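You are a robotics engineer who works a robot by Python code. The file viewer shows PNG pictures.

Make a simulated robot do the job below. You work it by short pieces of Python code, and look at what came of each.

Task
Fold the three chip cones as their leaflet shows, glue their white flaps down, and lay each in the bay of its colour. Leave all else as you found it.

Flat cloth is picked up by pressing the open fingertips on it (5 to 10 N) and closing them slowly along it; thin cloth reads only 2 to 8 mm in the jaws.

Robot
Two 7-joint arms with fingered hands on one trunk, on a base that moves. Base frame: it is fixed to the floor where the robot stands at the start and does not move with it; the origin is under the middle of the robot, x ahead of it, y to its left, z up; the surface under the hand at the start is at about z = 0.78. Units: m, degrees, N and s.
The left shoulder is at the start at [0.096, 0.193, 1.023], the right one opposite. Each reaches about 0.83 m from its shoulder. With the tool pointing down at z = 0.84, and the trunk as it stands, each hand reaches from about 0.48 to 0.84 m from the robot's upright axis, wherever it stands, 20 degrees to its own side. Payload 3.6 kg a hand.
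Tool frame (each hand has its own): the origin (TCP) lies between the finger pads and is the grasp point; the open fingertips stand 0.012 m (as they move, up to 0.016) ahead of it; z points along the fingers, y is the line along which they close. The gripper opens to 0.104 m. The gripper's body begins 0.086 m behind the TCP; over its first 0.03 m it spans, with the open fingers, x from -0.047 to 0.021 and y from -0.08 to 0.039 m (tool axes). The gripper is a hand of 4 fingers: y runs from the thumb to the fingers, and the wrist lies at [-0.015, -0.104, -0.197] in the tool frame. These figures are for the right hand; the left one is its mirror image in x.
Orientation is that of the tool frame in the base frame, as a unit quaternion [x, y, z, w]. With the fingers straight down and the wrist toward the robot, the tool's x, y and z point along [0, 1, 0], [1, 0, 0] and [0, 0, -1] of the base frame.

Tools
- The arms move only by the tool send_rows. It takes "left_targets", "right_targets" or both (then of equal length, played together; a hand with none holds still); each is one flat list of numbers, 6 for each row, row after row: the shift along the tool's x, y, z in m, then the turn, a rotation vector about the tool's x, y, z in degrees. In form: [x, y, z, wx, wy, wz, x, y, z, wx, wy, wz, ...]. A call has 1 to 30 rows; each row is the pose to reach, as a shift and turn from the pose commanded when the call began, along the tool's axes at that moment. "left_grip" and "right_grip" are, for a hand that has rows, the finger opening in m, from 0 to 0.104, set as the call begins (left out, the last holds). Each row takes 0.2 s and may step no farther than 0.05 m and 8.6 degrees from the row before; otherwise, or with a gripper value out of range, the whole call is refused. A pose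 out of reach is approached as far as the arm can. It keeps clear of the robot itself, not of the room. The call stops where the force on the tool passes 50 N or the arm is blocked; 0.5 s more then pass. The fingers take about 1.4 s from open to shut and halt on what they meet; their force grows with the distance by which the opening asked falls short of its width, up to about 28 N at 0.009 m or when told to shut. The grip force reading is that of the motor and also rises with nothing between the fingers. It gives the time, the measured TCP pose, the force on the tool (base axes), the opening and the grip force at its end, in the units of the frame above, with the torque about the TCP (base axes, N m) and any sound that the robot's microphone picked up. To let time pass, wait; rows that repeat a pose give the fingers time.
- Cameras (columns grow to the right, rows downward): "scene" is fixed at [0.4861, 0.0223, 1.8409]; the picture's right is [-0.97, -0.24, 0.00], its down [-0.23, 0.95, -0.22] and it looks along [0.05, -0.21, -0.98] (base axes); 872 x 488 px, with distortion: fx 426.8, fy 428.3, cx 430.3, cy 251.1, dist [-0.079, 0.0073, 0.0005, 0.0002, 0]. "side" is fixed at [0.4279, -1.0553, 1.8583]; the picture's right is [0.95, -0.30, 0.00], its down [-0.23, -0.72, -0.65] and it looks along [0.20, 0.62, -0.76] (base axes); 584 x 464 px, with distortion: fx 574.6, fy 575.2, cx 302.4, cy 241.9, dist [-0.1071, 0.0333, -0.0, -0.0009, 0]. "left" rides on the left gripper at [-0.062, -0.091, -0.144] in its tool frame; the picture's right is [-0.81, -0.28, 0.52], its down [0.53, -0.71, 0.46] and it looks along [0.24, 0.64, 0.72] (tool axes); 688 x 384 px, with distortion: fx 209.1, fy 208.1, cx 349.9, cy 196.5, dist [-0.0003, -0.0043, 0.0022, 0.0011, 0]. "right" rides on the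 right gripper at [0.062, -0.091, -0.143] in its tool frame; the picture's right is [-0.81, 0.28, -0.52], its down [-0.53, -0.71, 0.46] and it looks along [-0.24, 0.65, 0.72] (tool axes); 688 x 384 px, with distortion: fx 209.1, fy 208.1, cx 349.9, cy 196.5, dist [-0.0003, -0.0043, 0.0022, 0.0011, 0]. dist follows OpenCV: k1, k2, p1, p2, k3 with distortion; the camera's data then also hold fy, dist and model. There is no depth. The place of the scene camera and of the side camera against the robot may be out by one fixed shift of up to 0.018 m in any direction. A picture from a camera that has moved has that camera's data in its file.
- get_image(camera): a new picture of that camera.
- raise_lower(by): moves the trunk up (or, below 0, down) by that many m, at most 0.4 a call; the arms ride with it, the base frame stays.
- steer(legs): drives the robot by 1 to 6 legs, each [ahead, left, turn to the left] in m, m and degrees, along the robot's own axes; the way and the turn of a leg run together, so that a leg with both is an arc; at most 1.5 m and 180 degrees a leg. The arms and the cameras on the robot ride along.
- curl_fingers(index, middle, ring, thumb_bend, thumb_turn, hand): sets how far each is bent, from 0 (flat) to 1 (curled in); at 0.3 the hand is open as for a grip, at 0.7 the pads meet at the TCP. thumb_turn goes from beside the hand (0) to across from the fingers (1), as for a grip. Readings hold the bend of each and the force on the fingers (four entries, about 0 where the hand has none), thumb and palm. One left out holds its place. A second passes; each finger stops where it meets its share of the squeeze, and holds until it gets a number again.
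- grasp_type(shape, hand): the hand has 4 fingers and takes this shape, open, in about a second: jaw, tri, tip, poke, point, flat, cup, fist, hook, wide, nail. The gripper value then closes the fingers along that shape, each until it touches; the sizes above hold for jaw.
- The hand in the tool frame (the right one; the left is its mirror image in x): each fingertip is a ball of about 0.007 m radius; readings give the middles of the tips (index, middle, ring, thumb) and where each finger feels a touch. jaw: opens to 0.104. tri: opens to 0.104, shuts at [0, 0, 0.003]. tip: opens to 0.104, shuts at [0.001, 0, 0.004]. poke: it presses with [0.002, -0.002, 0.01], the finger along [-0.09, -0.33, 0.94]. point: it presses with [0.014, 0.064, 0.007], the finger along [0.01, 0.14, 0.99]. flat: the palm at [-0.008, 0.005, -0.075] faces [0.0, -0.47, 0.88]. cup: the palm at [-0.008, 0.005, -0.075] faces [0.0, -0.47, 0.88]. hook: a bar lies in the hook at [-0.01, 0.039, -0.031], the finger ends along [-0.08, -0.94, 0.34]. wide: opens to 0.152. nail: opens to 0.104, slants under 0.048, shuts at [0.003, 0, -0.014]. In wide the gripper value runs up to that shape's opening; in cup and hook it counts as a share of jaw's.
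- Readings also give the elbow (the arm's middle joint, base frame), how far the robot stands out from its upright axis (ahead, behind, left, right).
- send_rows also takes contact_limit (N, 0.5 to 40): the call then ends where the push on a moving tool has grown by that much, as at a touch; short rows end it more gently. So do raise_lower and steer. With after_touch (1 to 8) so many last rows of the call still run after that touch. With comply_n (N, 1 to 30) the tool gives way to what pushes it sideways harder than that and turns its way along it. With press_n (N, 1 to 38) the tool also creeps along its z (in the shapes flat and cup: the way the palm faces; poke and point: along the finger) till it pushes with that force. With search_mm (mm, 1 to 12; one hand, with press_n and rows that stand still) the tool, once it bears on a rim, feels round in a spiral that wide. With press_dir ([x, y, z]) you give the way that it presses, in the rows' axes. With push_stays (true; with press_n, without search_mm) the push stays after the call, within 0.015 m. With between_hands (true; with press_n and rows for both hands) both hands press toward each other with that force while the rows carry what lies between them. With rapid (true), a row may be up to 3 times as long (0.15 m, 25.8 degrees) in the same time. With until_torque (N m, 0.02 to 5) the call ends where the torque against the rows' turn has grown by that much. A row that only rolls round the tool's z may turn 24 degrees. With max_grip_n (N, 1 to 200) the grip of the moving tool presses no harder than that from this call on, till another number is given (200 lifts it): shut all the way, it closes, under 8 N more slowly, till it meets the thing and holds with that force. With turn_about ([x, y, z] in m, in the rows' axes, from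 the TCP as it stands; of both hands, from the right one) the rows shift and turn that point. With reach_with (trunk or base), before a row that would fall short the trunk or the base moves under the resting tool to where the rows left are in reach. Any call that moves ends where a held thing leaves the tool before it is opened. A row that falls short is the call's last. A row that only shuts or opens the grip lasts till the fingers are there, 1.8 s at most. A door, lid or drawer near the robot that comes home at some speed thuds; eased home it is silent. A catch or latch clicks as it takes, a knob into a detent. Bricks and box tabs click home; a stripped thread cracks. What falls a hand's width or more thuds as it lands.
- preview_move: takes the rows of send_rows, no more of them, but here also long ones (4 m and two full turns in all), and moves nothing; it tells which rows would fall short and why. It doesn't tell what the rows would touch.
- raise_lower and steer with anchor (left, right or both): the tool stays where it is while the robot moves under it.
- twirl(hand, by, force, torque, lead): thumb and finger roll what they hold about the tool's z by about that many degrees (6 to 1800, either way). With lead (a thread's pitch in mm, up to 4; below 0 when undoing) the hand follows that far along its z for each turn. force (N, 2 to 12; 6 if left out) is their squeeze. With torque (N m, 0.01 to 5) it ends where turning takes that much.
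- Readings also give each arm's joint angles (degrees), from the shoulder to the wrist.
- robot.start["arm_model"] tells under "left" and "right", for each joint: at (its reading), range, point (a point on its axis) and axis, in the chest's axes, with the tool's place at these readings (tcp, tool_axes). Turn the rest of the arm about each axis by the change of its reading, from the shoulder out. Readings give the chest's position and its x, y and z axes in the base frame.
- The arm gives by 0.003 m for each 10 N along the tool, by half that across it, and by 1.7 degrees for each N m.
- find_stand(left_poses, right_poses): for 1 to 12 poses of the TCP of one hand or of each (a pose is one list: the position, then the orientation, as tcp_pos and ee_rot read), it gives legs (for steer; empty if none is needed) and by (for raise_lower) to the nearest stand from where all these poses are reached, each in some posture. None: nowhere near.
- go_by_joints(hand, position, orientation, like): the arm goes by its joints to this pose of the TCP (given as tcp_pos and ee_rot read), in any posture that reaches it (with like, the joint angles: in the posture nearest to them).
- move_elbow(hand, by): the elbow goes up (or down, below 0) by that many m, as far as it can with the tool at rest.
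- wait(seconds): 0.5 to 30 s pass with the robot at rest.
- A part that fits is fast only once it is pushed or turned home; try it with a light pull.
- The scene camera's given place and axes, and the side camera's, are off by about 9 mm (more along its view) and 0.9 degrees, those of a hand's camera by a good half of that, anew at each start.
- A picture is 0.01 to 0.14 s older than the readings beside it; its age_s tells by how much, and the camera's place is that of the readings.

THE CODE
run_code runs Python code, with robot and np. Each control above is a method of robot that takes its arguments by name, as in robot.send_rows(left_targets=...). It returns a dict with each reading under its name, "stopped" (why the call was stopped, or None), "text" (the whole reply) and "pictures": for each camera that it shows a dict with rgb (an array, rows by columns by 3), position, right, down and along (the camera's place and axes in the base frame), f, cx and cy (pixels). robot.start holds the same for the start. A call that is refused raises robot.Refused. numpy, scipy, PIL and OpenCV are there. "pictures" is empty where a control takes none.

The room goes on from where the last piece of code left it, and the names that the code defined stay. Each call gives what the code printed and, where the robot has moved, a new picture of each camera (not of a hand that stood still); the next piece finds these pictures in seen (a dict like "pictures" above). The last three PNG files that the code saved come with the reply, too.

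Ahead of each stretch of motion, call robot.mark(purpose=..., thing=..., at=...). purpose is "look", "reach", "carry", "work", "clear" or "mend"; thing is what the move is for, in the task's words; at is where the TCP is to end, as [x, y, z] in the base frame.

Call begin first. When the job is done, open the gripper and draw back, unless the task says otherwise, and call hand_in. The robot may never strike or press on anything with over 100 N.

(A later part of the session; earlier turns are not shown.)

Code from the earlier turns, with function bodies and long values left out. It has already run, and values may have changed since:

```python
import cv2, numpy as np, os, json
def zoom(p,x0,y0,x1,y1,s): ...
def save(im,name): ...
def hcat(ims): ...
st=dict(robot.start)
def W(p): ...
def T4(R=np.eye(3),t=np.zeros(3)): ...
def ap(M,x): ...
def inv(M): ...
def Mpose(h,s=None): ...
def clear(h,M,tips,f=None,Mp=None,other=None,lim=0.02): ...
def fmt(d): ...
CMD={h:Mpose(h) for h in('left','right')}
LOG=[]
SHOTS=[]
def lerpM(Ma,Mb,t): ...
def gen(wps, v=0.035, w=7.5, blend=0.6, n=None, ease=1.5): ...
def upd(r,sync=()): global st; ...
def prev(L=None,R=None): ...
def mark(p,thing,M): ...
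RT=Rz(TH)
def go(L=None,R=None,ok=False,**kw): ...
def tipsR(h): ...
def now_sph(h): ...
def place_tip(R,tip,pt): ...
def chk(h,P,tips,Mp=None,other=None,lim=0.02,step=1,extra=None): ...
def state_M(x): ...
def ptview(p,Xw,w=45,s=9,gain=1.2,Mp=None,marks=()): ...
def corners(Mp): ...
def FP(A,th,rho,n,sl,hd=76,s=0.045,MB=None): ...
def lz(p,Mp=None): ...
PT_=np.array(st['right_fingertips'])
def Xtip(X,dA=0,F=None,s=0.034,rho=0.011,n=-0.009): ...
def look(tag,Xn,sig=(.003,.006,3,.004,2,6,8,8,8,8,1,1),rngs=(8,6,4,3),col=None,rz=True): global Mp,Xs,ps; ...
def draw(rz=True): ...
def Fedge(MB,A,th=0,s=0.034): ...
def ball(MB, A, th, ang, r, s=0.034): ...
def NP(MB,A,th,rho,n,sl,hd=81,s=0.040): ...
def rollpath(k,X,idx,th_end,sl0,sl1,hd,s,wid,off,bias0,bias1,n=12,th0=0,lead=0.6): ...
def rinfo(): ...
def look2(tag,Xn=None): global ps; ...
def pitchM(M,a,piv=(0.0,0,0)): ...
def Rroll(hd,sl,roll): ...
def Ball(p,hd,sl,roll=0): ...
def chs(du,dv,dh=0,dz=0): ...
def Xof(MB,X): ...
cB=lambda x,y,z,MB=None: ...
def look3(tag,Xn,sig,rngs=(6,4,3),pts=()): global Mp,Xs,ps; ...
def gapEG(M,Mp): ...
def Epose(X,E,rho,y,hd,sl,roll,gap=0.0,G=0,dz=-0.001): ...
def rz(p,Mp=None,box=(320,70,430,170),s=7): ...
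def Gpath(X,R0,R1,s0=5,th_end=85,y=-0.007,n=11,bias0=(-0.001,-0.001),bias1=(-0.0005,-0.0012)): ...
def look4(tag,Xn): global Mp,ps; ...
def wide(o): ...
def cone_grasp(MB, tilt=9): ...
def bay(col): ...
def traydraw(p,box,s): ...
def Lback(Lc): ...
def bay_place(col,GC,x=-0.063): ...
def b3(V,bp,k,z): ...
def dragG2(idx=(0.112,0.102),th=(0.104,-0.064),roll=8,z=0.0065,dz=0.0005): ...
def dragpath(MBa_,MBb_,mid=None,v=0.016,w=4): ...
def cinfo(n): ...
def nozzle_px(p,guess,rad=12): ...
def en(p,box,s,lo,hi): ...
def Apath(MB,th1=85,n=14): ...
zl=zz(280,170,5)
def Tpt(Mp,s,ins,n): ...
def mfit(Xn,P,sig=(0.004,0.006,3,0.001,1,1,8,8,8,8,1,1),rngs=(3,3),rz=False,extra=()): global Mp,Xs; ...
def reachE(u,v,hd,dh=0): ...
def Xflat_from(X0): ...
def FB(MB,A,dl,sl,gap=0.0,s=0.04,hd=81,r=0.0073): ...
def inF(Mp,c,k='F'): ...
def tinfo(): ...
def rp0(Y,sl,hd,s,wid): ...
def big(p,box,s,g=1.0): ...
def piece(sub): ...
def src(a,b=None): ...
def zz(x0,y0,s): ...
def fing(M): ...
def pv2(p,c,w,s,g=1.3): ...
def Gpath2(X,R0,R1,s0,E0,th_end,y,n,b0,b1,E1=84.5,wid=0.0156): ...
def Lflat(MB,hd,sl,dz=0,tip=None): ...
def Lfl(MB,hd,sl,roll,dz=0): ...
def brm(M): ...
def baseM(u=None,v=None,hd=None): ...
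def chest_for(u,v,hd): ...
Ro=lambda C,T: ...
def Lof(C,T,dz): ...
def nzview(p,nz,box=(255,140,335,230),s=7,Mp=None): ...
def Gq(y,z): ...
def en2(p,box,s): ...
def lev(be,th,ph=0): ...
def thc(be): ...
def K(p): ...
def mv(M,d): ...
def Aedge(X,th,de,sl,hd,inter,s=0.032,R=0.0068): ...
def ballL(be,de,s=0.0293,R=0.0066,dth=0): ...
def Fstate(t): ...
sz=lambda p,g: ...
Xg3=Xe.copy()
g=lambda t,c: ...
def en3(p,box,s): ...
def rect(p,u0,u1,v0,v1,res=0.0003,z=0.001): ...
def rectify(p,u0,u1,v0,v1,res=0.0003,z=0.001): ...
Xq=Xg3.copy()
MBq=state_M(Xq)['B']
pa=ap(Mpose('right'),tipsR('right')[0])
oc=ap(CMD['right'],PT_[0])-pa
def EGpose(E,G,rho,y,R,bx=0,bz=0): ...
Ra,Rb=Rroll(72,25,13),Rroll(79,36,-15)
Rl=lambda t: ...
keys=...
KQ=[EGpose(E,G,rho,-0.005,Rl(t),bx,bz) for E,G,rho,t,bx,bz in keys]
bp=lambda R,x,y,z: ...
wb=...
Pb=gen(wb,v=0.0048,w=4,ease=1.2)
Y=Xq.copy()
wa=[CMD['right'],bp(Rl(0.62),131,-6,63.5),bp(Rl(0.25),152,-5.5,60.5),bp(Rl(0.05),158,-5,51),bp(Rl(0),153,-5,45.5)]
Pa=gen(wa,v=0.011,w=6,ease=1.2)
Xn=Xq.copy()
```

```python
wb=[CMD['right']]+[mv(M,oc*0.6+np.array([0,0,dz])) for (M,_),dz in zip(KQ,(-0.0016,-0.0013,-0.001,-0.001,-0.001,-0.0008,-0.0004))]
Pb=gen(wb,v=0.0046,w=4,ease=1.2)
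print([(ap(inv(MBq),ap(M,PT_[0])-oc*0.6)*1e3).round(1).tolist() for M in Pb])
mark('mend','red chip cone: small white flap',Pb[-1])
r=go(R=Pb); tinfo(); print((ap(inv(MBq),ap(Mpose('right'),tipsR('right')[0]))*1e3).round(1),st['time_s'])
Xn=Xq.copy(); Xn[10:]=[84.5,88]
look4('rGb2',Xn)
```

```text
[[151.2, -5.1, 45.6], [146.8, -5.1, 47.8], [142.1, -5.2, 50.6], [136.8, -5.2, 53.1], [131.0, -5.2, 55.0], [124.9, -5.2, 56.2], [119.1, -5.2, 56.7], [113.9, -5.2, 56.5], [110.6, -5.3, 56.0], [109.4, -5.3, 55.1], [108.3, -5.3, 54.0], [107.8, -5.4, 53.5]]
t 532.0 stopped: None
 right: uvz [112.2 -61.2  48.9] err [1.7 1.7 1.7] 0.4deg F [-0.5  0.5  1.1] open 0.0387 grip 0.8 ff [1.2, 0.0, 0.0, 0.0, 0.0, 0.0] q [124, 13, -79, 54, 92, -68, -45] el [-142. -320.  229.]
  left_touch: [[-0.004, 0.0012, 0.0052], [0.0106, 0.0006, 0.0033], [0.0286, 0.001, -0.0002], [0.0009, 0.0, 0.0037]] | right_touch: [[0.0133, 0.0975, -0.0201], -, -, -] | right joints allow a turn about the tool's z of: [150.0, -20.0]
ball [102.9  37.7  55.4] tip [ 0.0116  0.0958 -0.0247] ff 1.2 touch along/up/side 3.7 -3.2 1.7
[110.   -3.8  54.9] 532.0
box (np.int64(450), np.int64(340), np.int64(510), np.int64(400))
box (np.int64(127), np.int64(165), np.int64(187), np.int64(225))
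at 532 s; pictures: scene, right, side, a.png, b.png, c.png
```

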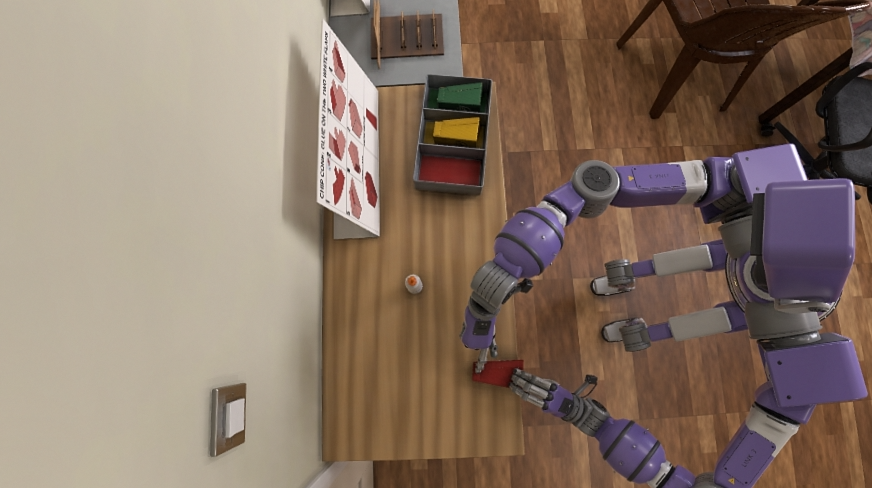

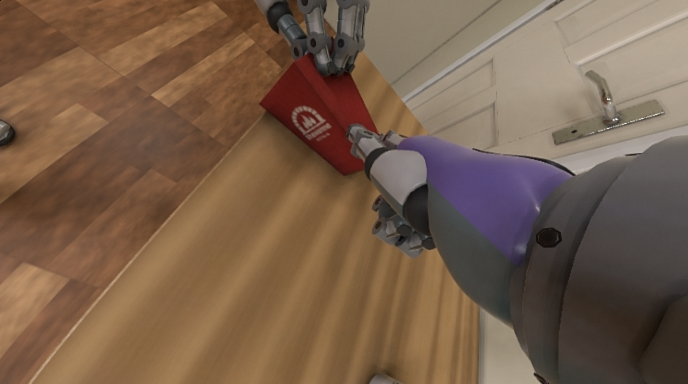

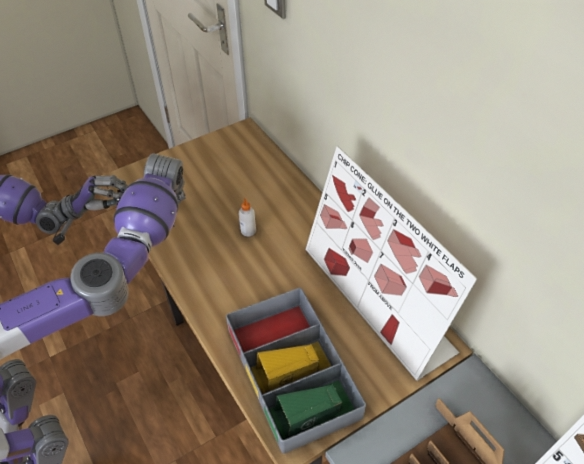

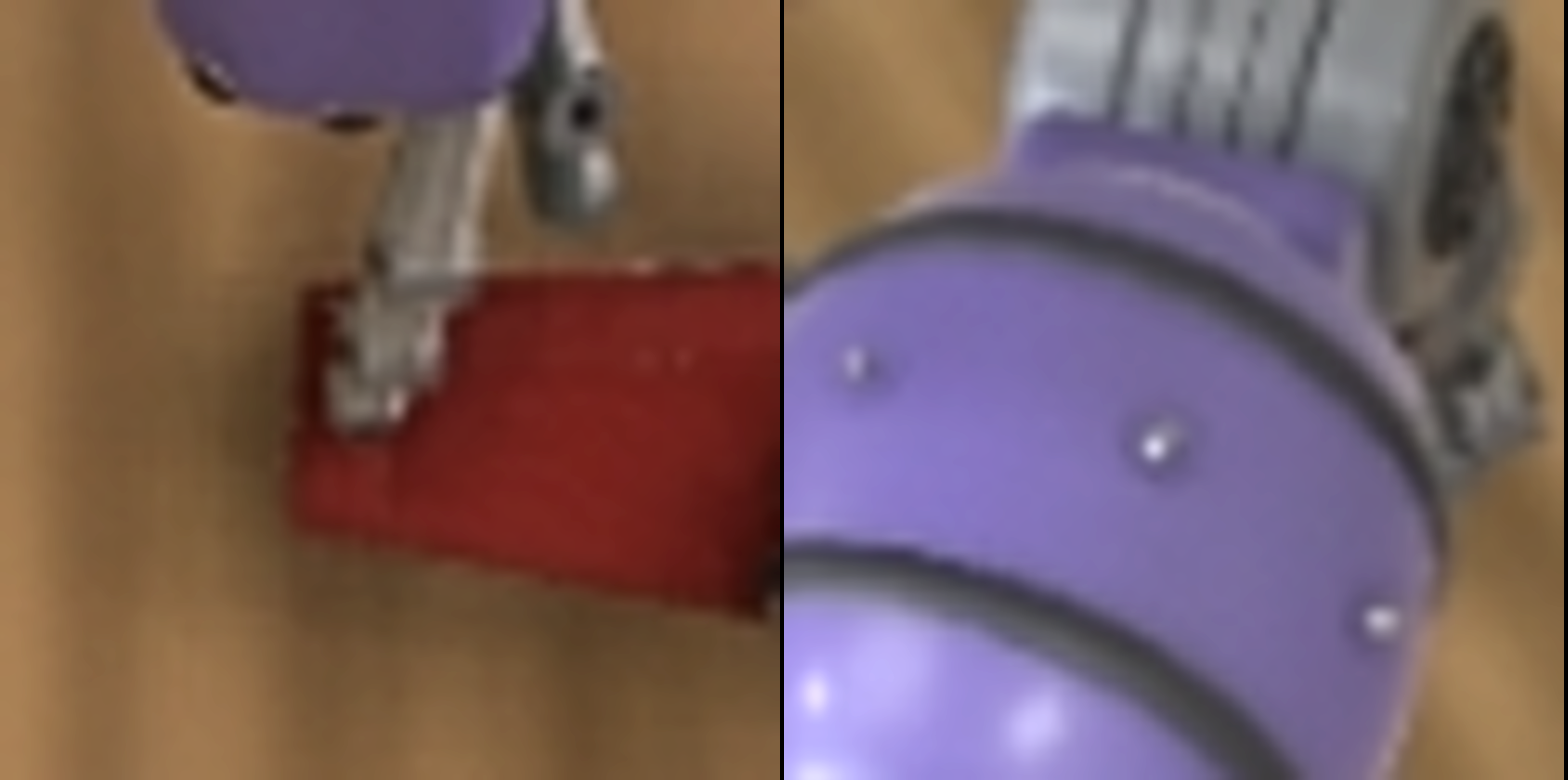

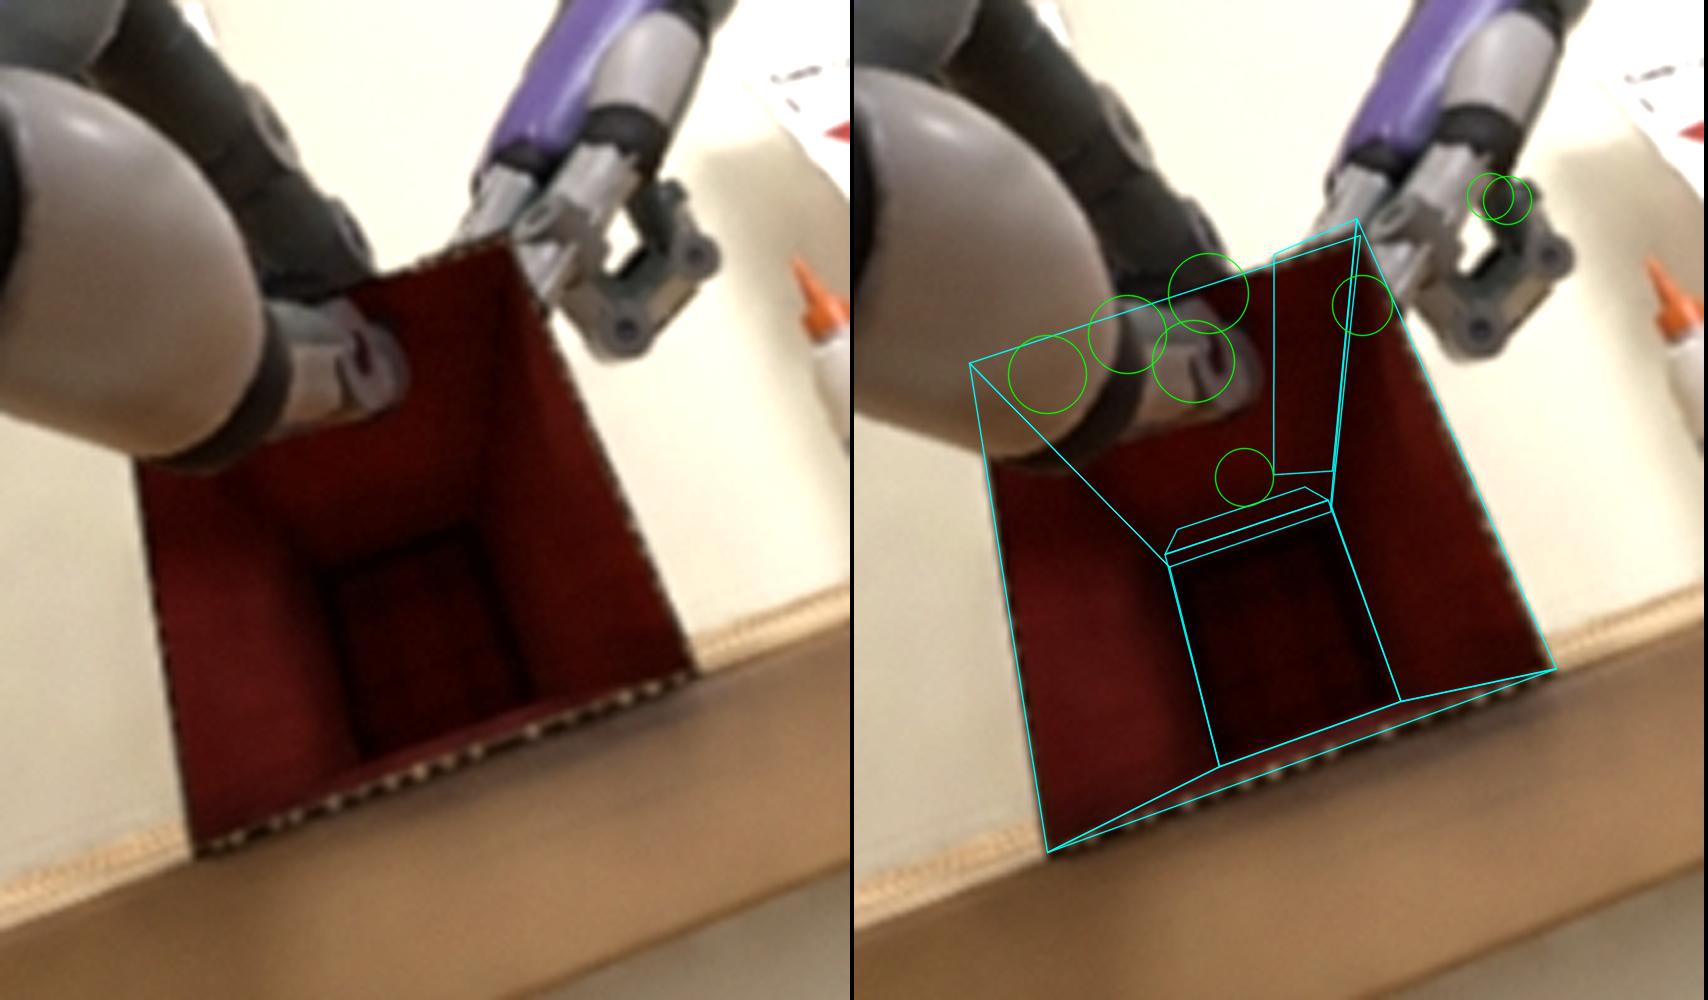

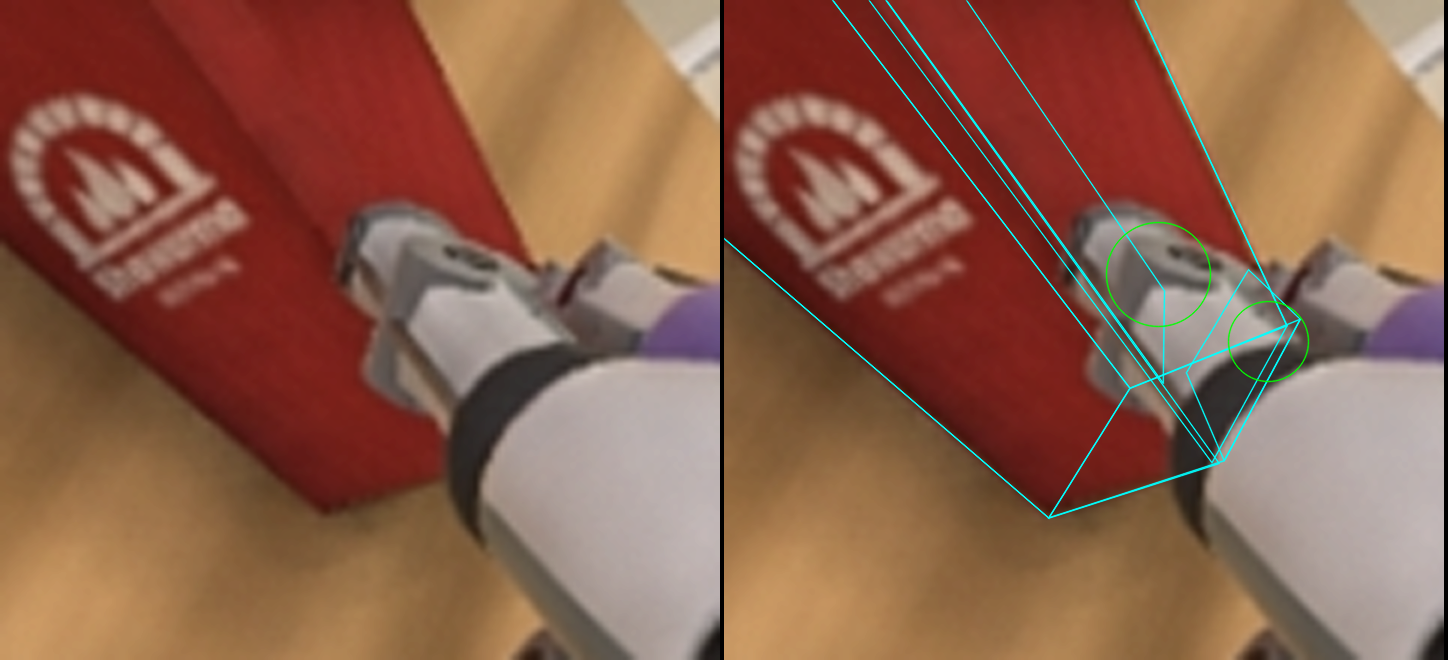

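```python
Mpre=CMD['right'].copy()
Mpz=mv(Mpre,MBq[:3,:3]@np.array([-0.0012,0,-0.0036]))
mark('work','red chip cone: press small white flap',Mpz)
r=go(R=[lerpM(Mpre,Mpz,t) for t in (0.45,0.85,1)]); tinfo(); print((ap(inv(MBq),ap(Mpose('right'),tipsR('right')[0]))*1e3).round(1),st['time_s'])
r=upd(robot.wait(seconds=13)); tinfo(); print((ap(inv(MBq),ap(Mpose('right'),tipsR('right')[0]))*1e3).round(1),st['time_s'],st['right_wrist_force'])
look4('rGb3',Xn)
```

```text
t 532.9 stopped: None
 right: uvz [109.6 -62.7  45.1] err [0.3 0.1 1.5] 0.4deg F [ 0.8 -1.   3.4] open 0.039 grip 1.1 ff [2.3, 0.0, 0.0, 0.0, 0.1, 0.1] q [124, 14, -79, 54, 92, -68, -45] el [-139. -324.  227.]
  left_touch: [[-0.004, 0.001, 0.0053], [0.0105, 0.0004, 0.003], [0.0285, 0.0009, 0.0], [0.0003, -0.0005, 0.0035]] | right_touch: [[0.0131, 0.0985, -0.021], -, -, -] | right joints allow a turn about the tool's z of: [150.0, -20.0]
ball [100.8  37.9  53.3] tip [ 0.0112  0.0973 -0.0261] ff 2.3 touch along/up/side 3.5 -3.9 1.9
[107.8  -3.9  52.8] 532.9
ball [100.5  38.   53.2] tip [ 0.0112  0.0973 -0.0261] ff 2.3 touch along/up/side 2.7 -4.1 1.9
[107.5  -3.8  52.7] 545.9 [1.3, -0.4, 3.0]
box (np.int64(450), np.int64(340), np.int64(510), np.int64(400))
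box (np.int64(127), np.int64(165), np.int64(187), np.int64(225))
at 546 s; pictures: scene, right, side, a.png, b.png, c.png
```

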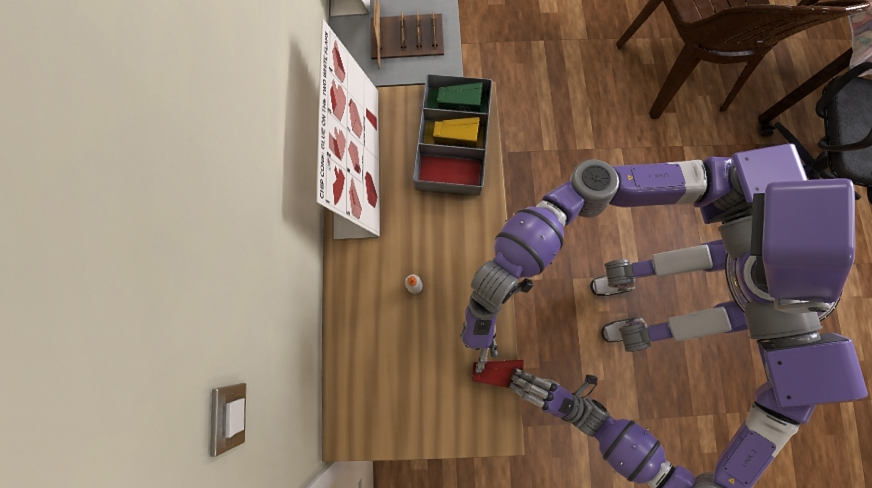

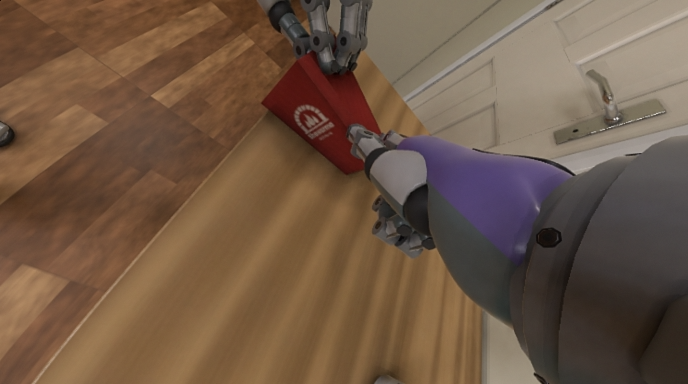

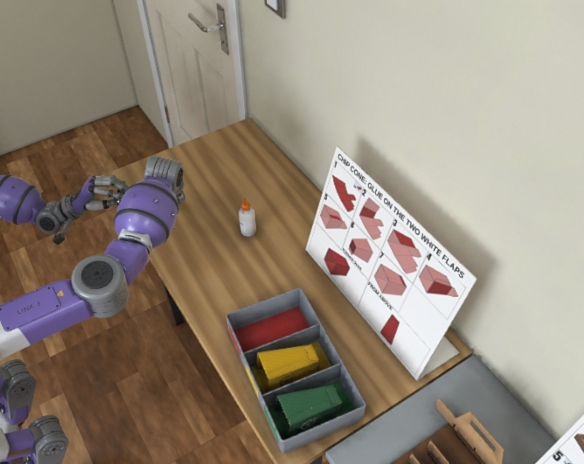

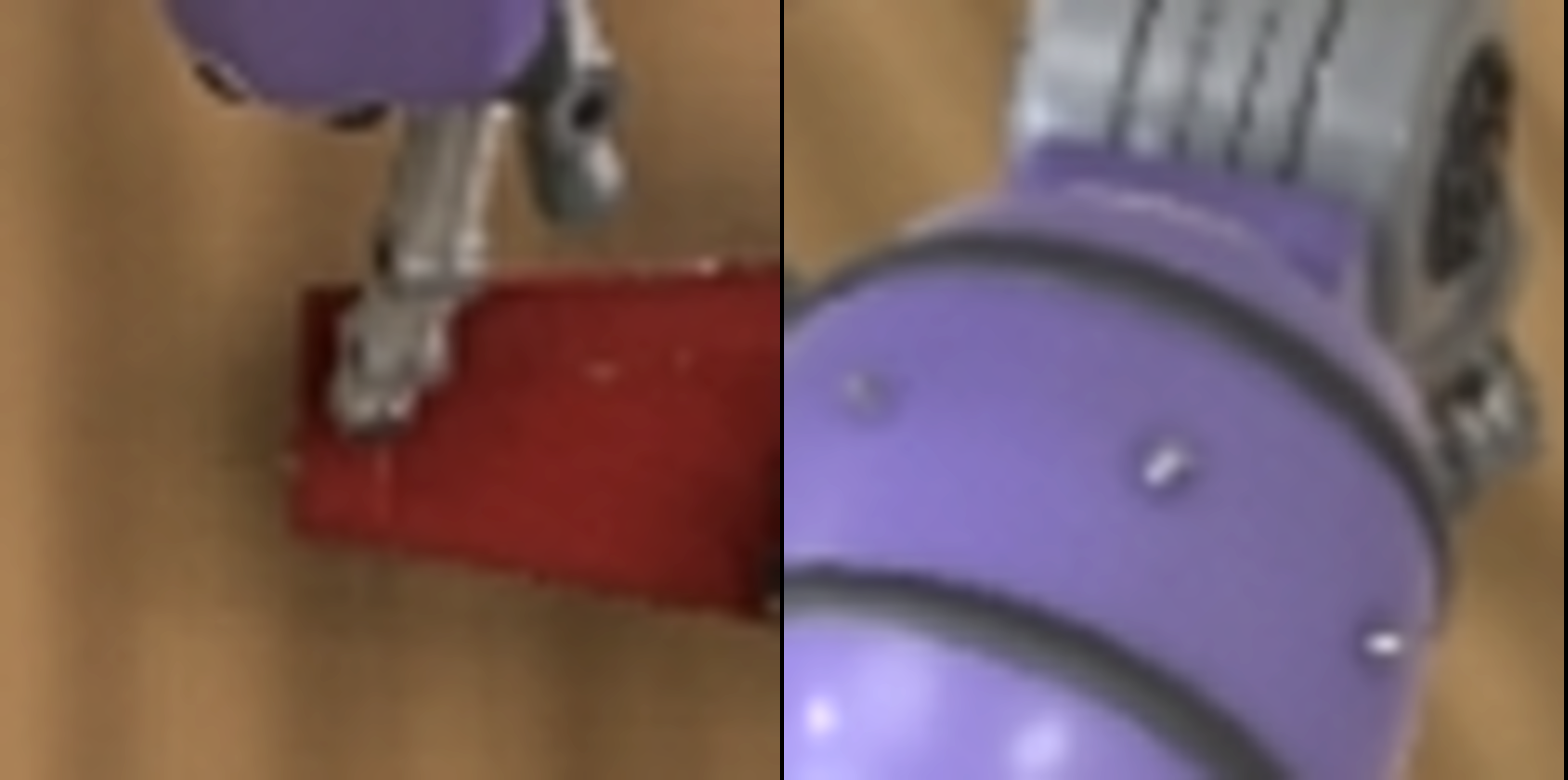

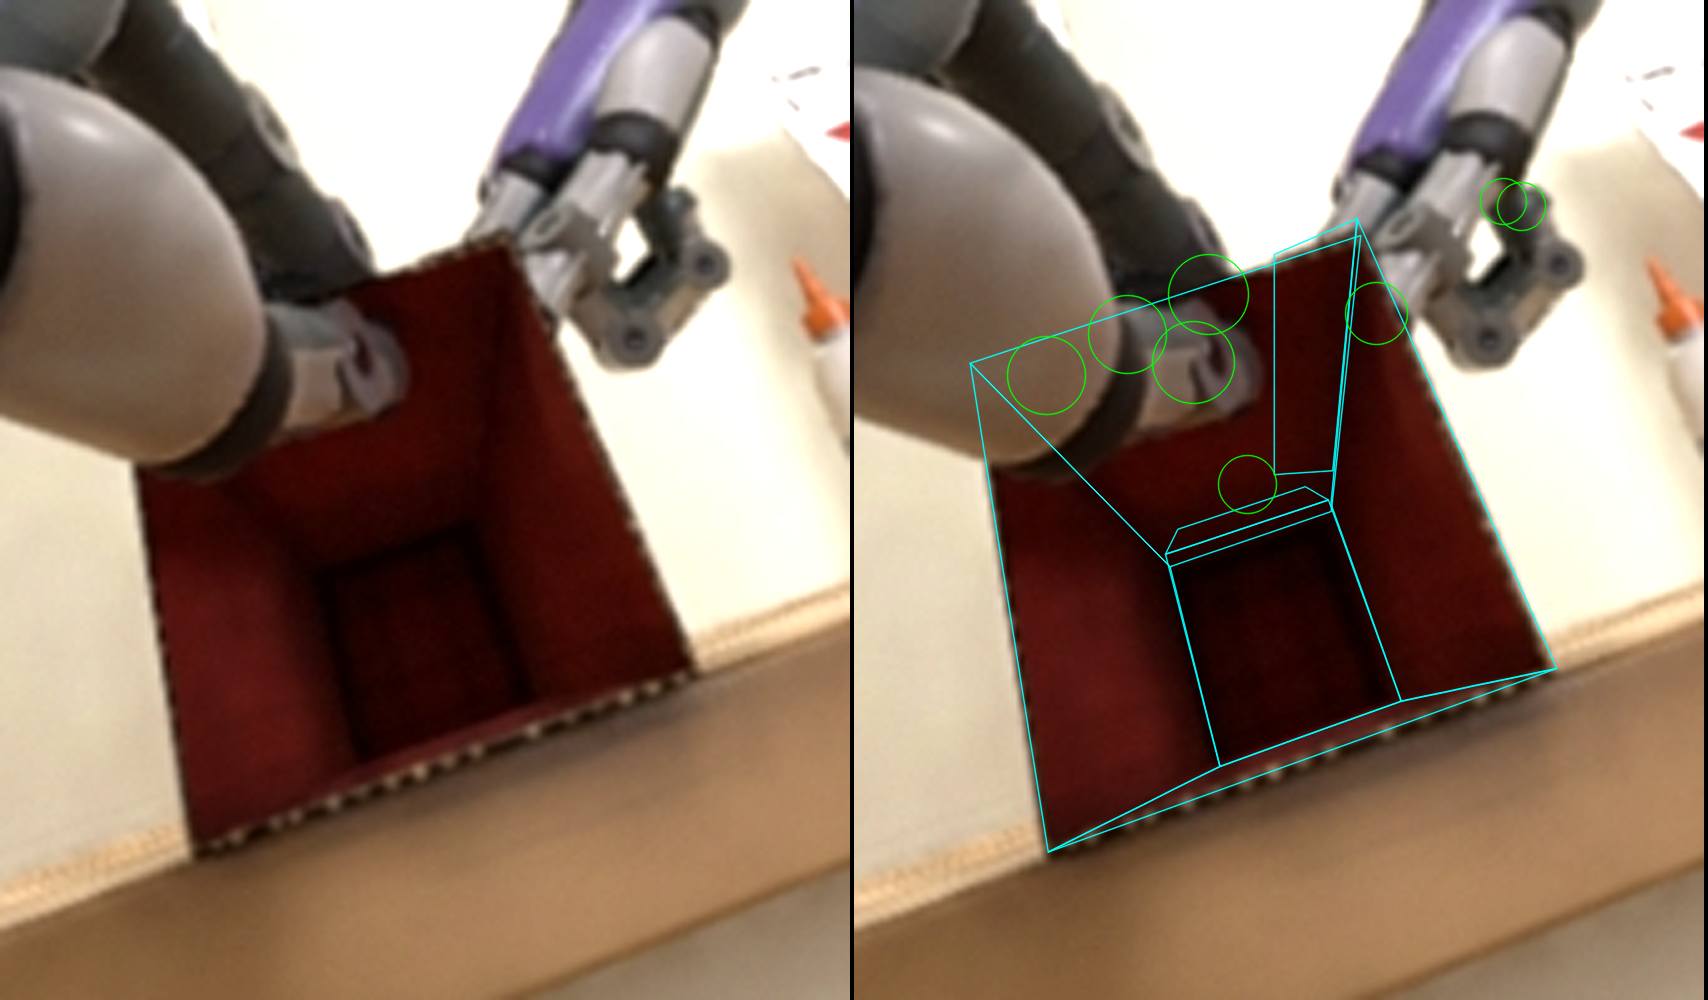

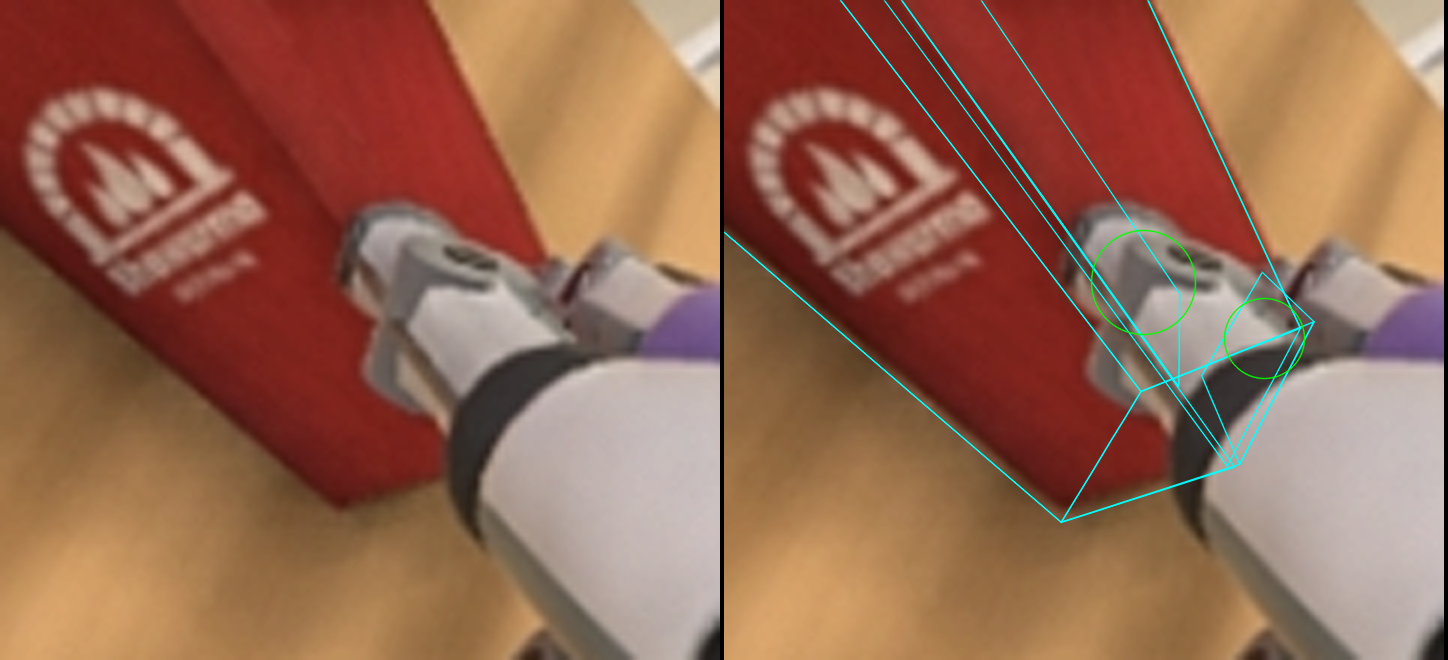

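```python
Mu=mv(Mpz,MBq[:3,:3]@np.array([0.003,0,0.0078]))
mark('clear','red chip cone: small white flap',Mu)
r=go(R=[lerpM(Mpz,Mu,t) for t in (0.25,0.6,0.9,1)]); tinfo(); print((ap(inv(MBq),ap(Mpose('right'),tipsR('right')[0]))*1e3).round(1),st['time_s'])
look4('rGb4',Xn)
g=lambda t,c:[p for p in SHOTS if p['tag']==t and p['cam']==c][-1]
cg=W([0.104,0.04,0.045])
save(hcat([ptview(g(t,'scene'),cg,20,15) for t in ('rGb2','rGb3','rGb4')]),'a.png')
```

```text
t 546.9 stopped: None
 right: uvz [112.4 -61.9  51. ] err [ 0.   1.2 -0.4] 0.3deg F [-0.1 -0.2 -0.5] open 0.0385 grip 0.3 ff [0.3, 0.0, 0.0, 0.1, 0.0, 0.0] q [124, 13, -79, 53, 92, -69, -46] el [-137. -320.  232.]
  left_touch: [[-0.0036, 0.0007, 0.0042], [0.0104, 0.0011, 0.003], [0.0278, 0.0012, -0.0002], [0.002, -0.0002, 0.0027]] | right_touch: [[0.0153, 0.0963, -0.0202], -, -, -] | right joints allow a turn about the tool's z of: [150.0, -20.0]
ball [103.   37.5  57.9] tip [ 0.0114  0.0962 -0.0251] ff 0.3 touch along/up/side 2.4 -4.3 3.9
[110.1  -4.1  57.4] 546.9
box (np.int64(450), np.int64(340), np.int64(510), np.int64(400))
box (np.int64(127), np.int64(165), np.int64(187), np.int64(225))
box (np.int64(456), np.int64(349), np.int64(496), np.int64(389))
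box (np.int64(456), np.int64(349), np.int64(496), np.int64(389))
box (np.int64(456), np.int64(349), np.int64(496), np.int64(389))
at 547 s; pictures: scene, right, side, b.png, c.png, a.png
```

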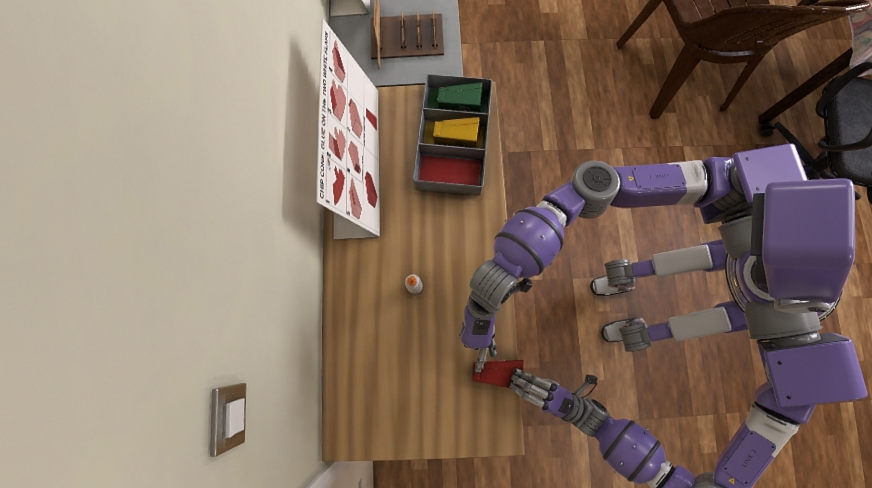

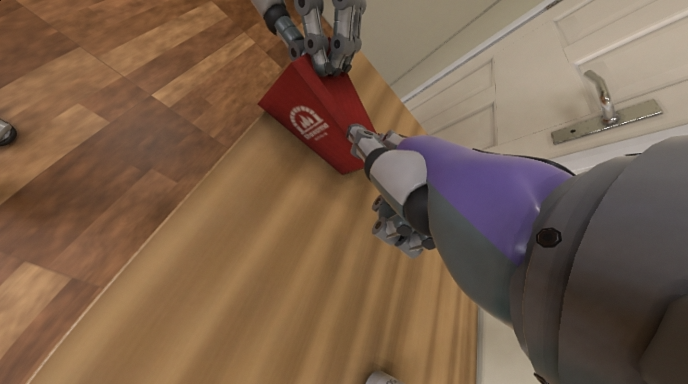

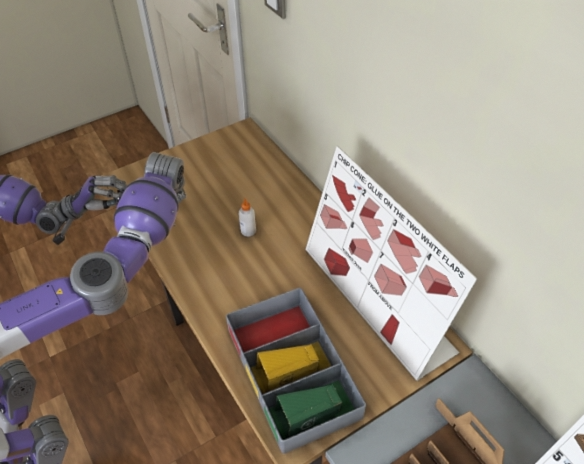

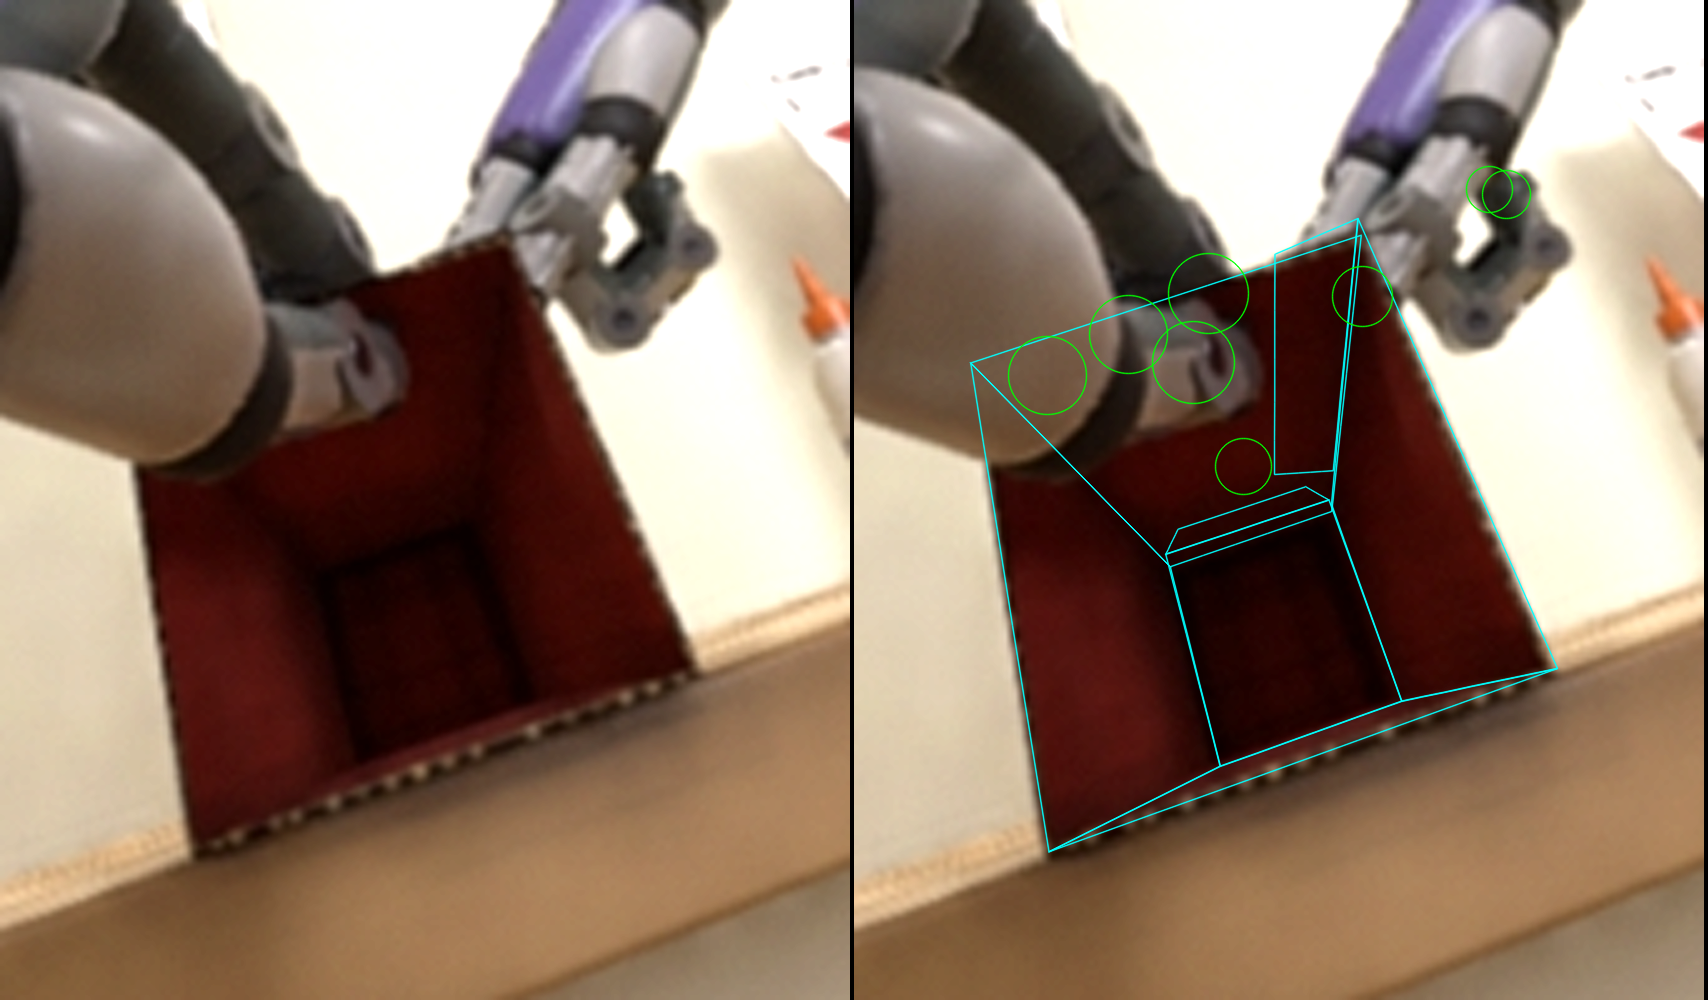

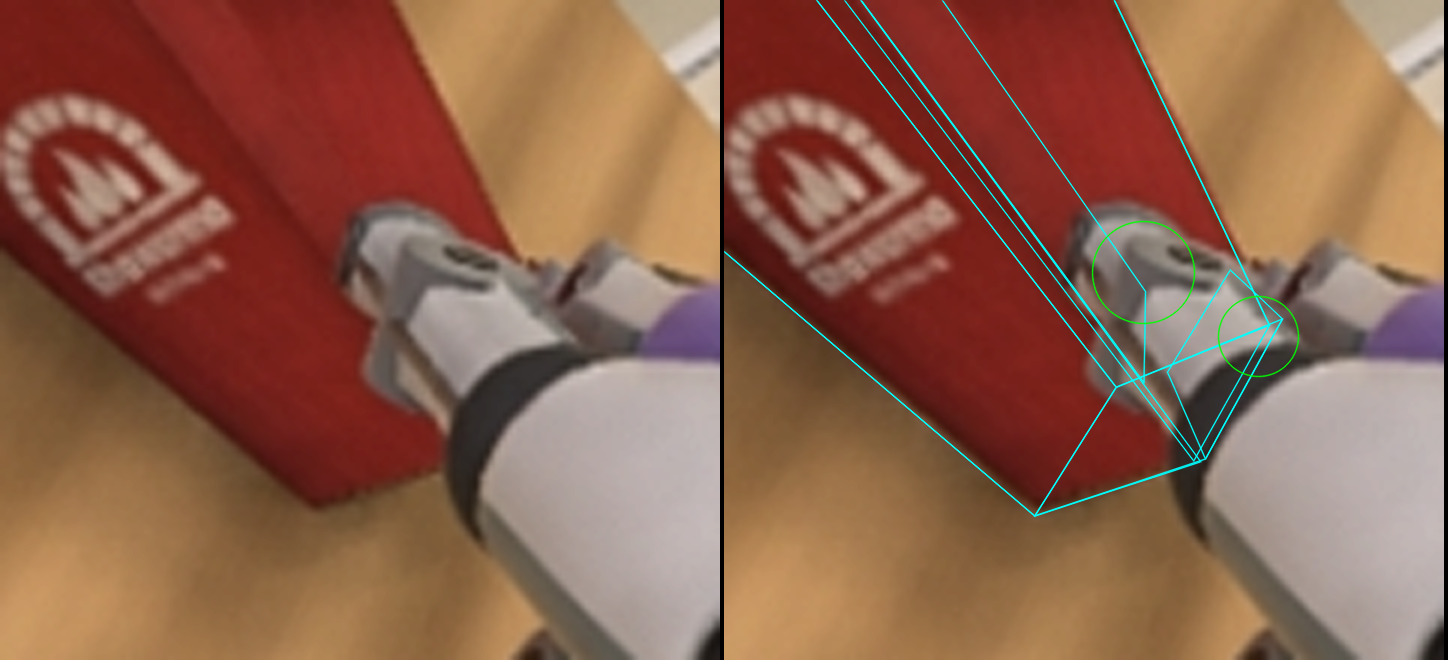

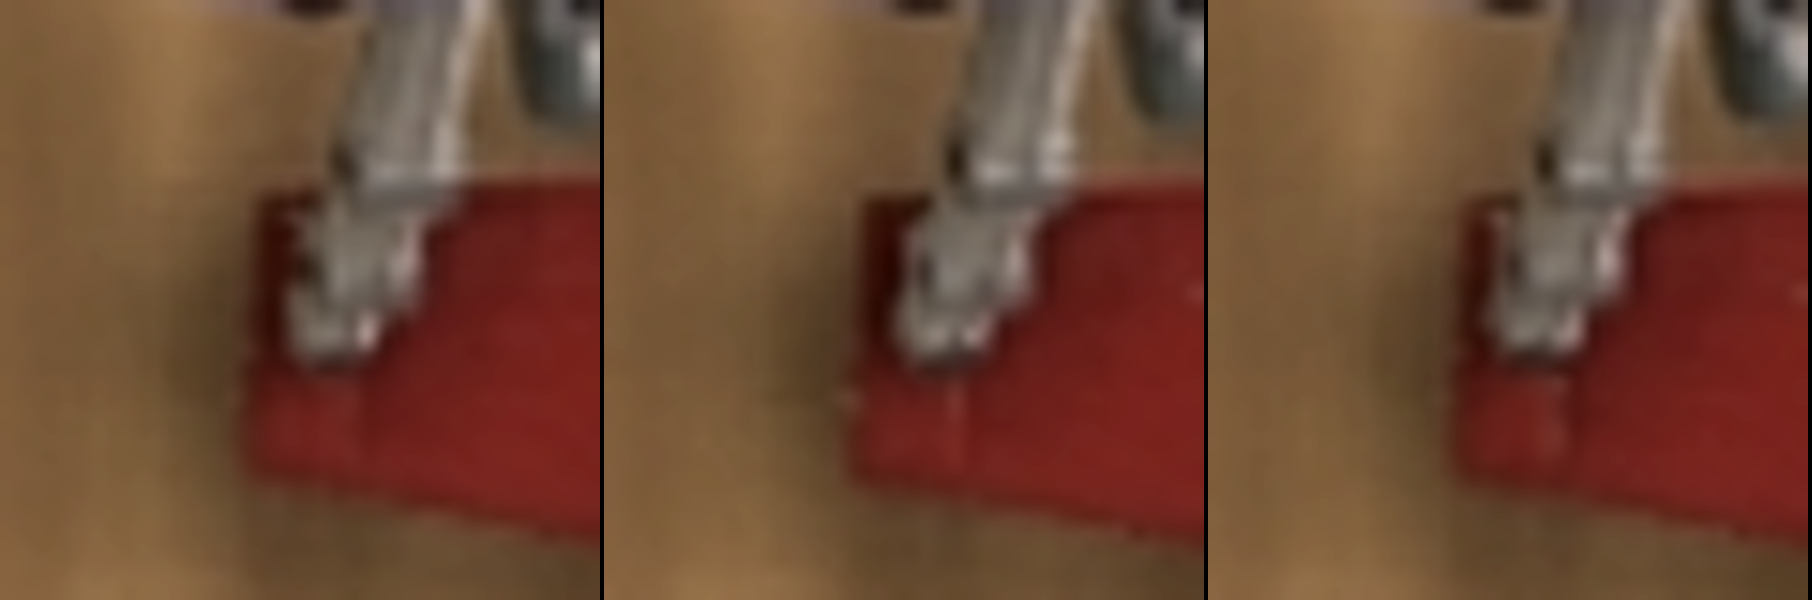

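```python
def en4(p,box,s):
    z=zoom(p,*box,s).astype(float).mean(2); lo,hi=np.percentile(z[z>np.percentile(z,80)],[2,99.8]); lo-=25
    return np.repeat(np.clip((z-lo)/(hi-lo+5)*255,0,255).astype(np.uint8)[...,None],3,2)
print([(i,SHOTS[i]['tag'],SHOTS[i]['cam']) for i in (57,225,229,230,233,402)])
save(np.vstack([hcat([en4(SHOTS[57],(222,140,287,200),10),en4(SHOTS[225],(240,150,305,210),10),en4(SHOTS[230],(245,150,310,210),10)]),hcat([en4(SHOTS[233],(240,155,305,215),10),en4(SHOTS[402],(240,150,305,210),10),np.zeros((600,650,3),np.uint8)])]),'a.png')
def lzb(p,c,s=16,w=24,h=18):
    z=zoom(p,int(c[0]-w),int(c[1]-h),int(c[0]+w),int(c[1]+h),s).astype(float); lo,hi=np.percentile(z.mean(2),[55,99.5]); return np.clip((z-lo*0.8)/(hi*1.1-lo*0.8)*255,0,255).astype(np.uint8)
save(np.vstack([hcat([lzb(SHOTS[147],zl(435,630)),lzb(SHOTS[328],zl(465,535))]),hcat([lzb(g('re2','left'),zl(435,620)),lzb(g('rGb1','left'),zl(405,570))])]),'b.png')
```

```text
[(57, 'G glued', 'right'), (225, 'gG', 'right'), (229, 'gG2', 'right'), (230, 'gG2b', 'right'), (233, 'gG3', 'right'), (402, 'rG', 'right')]
at 547 s; pictures: a.png, b.png
```

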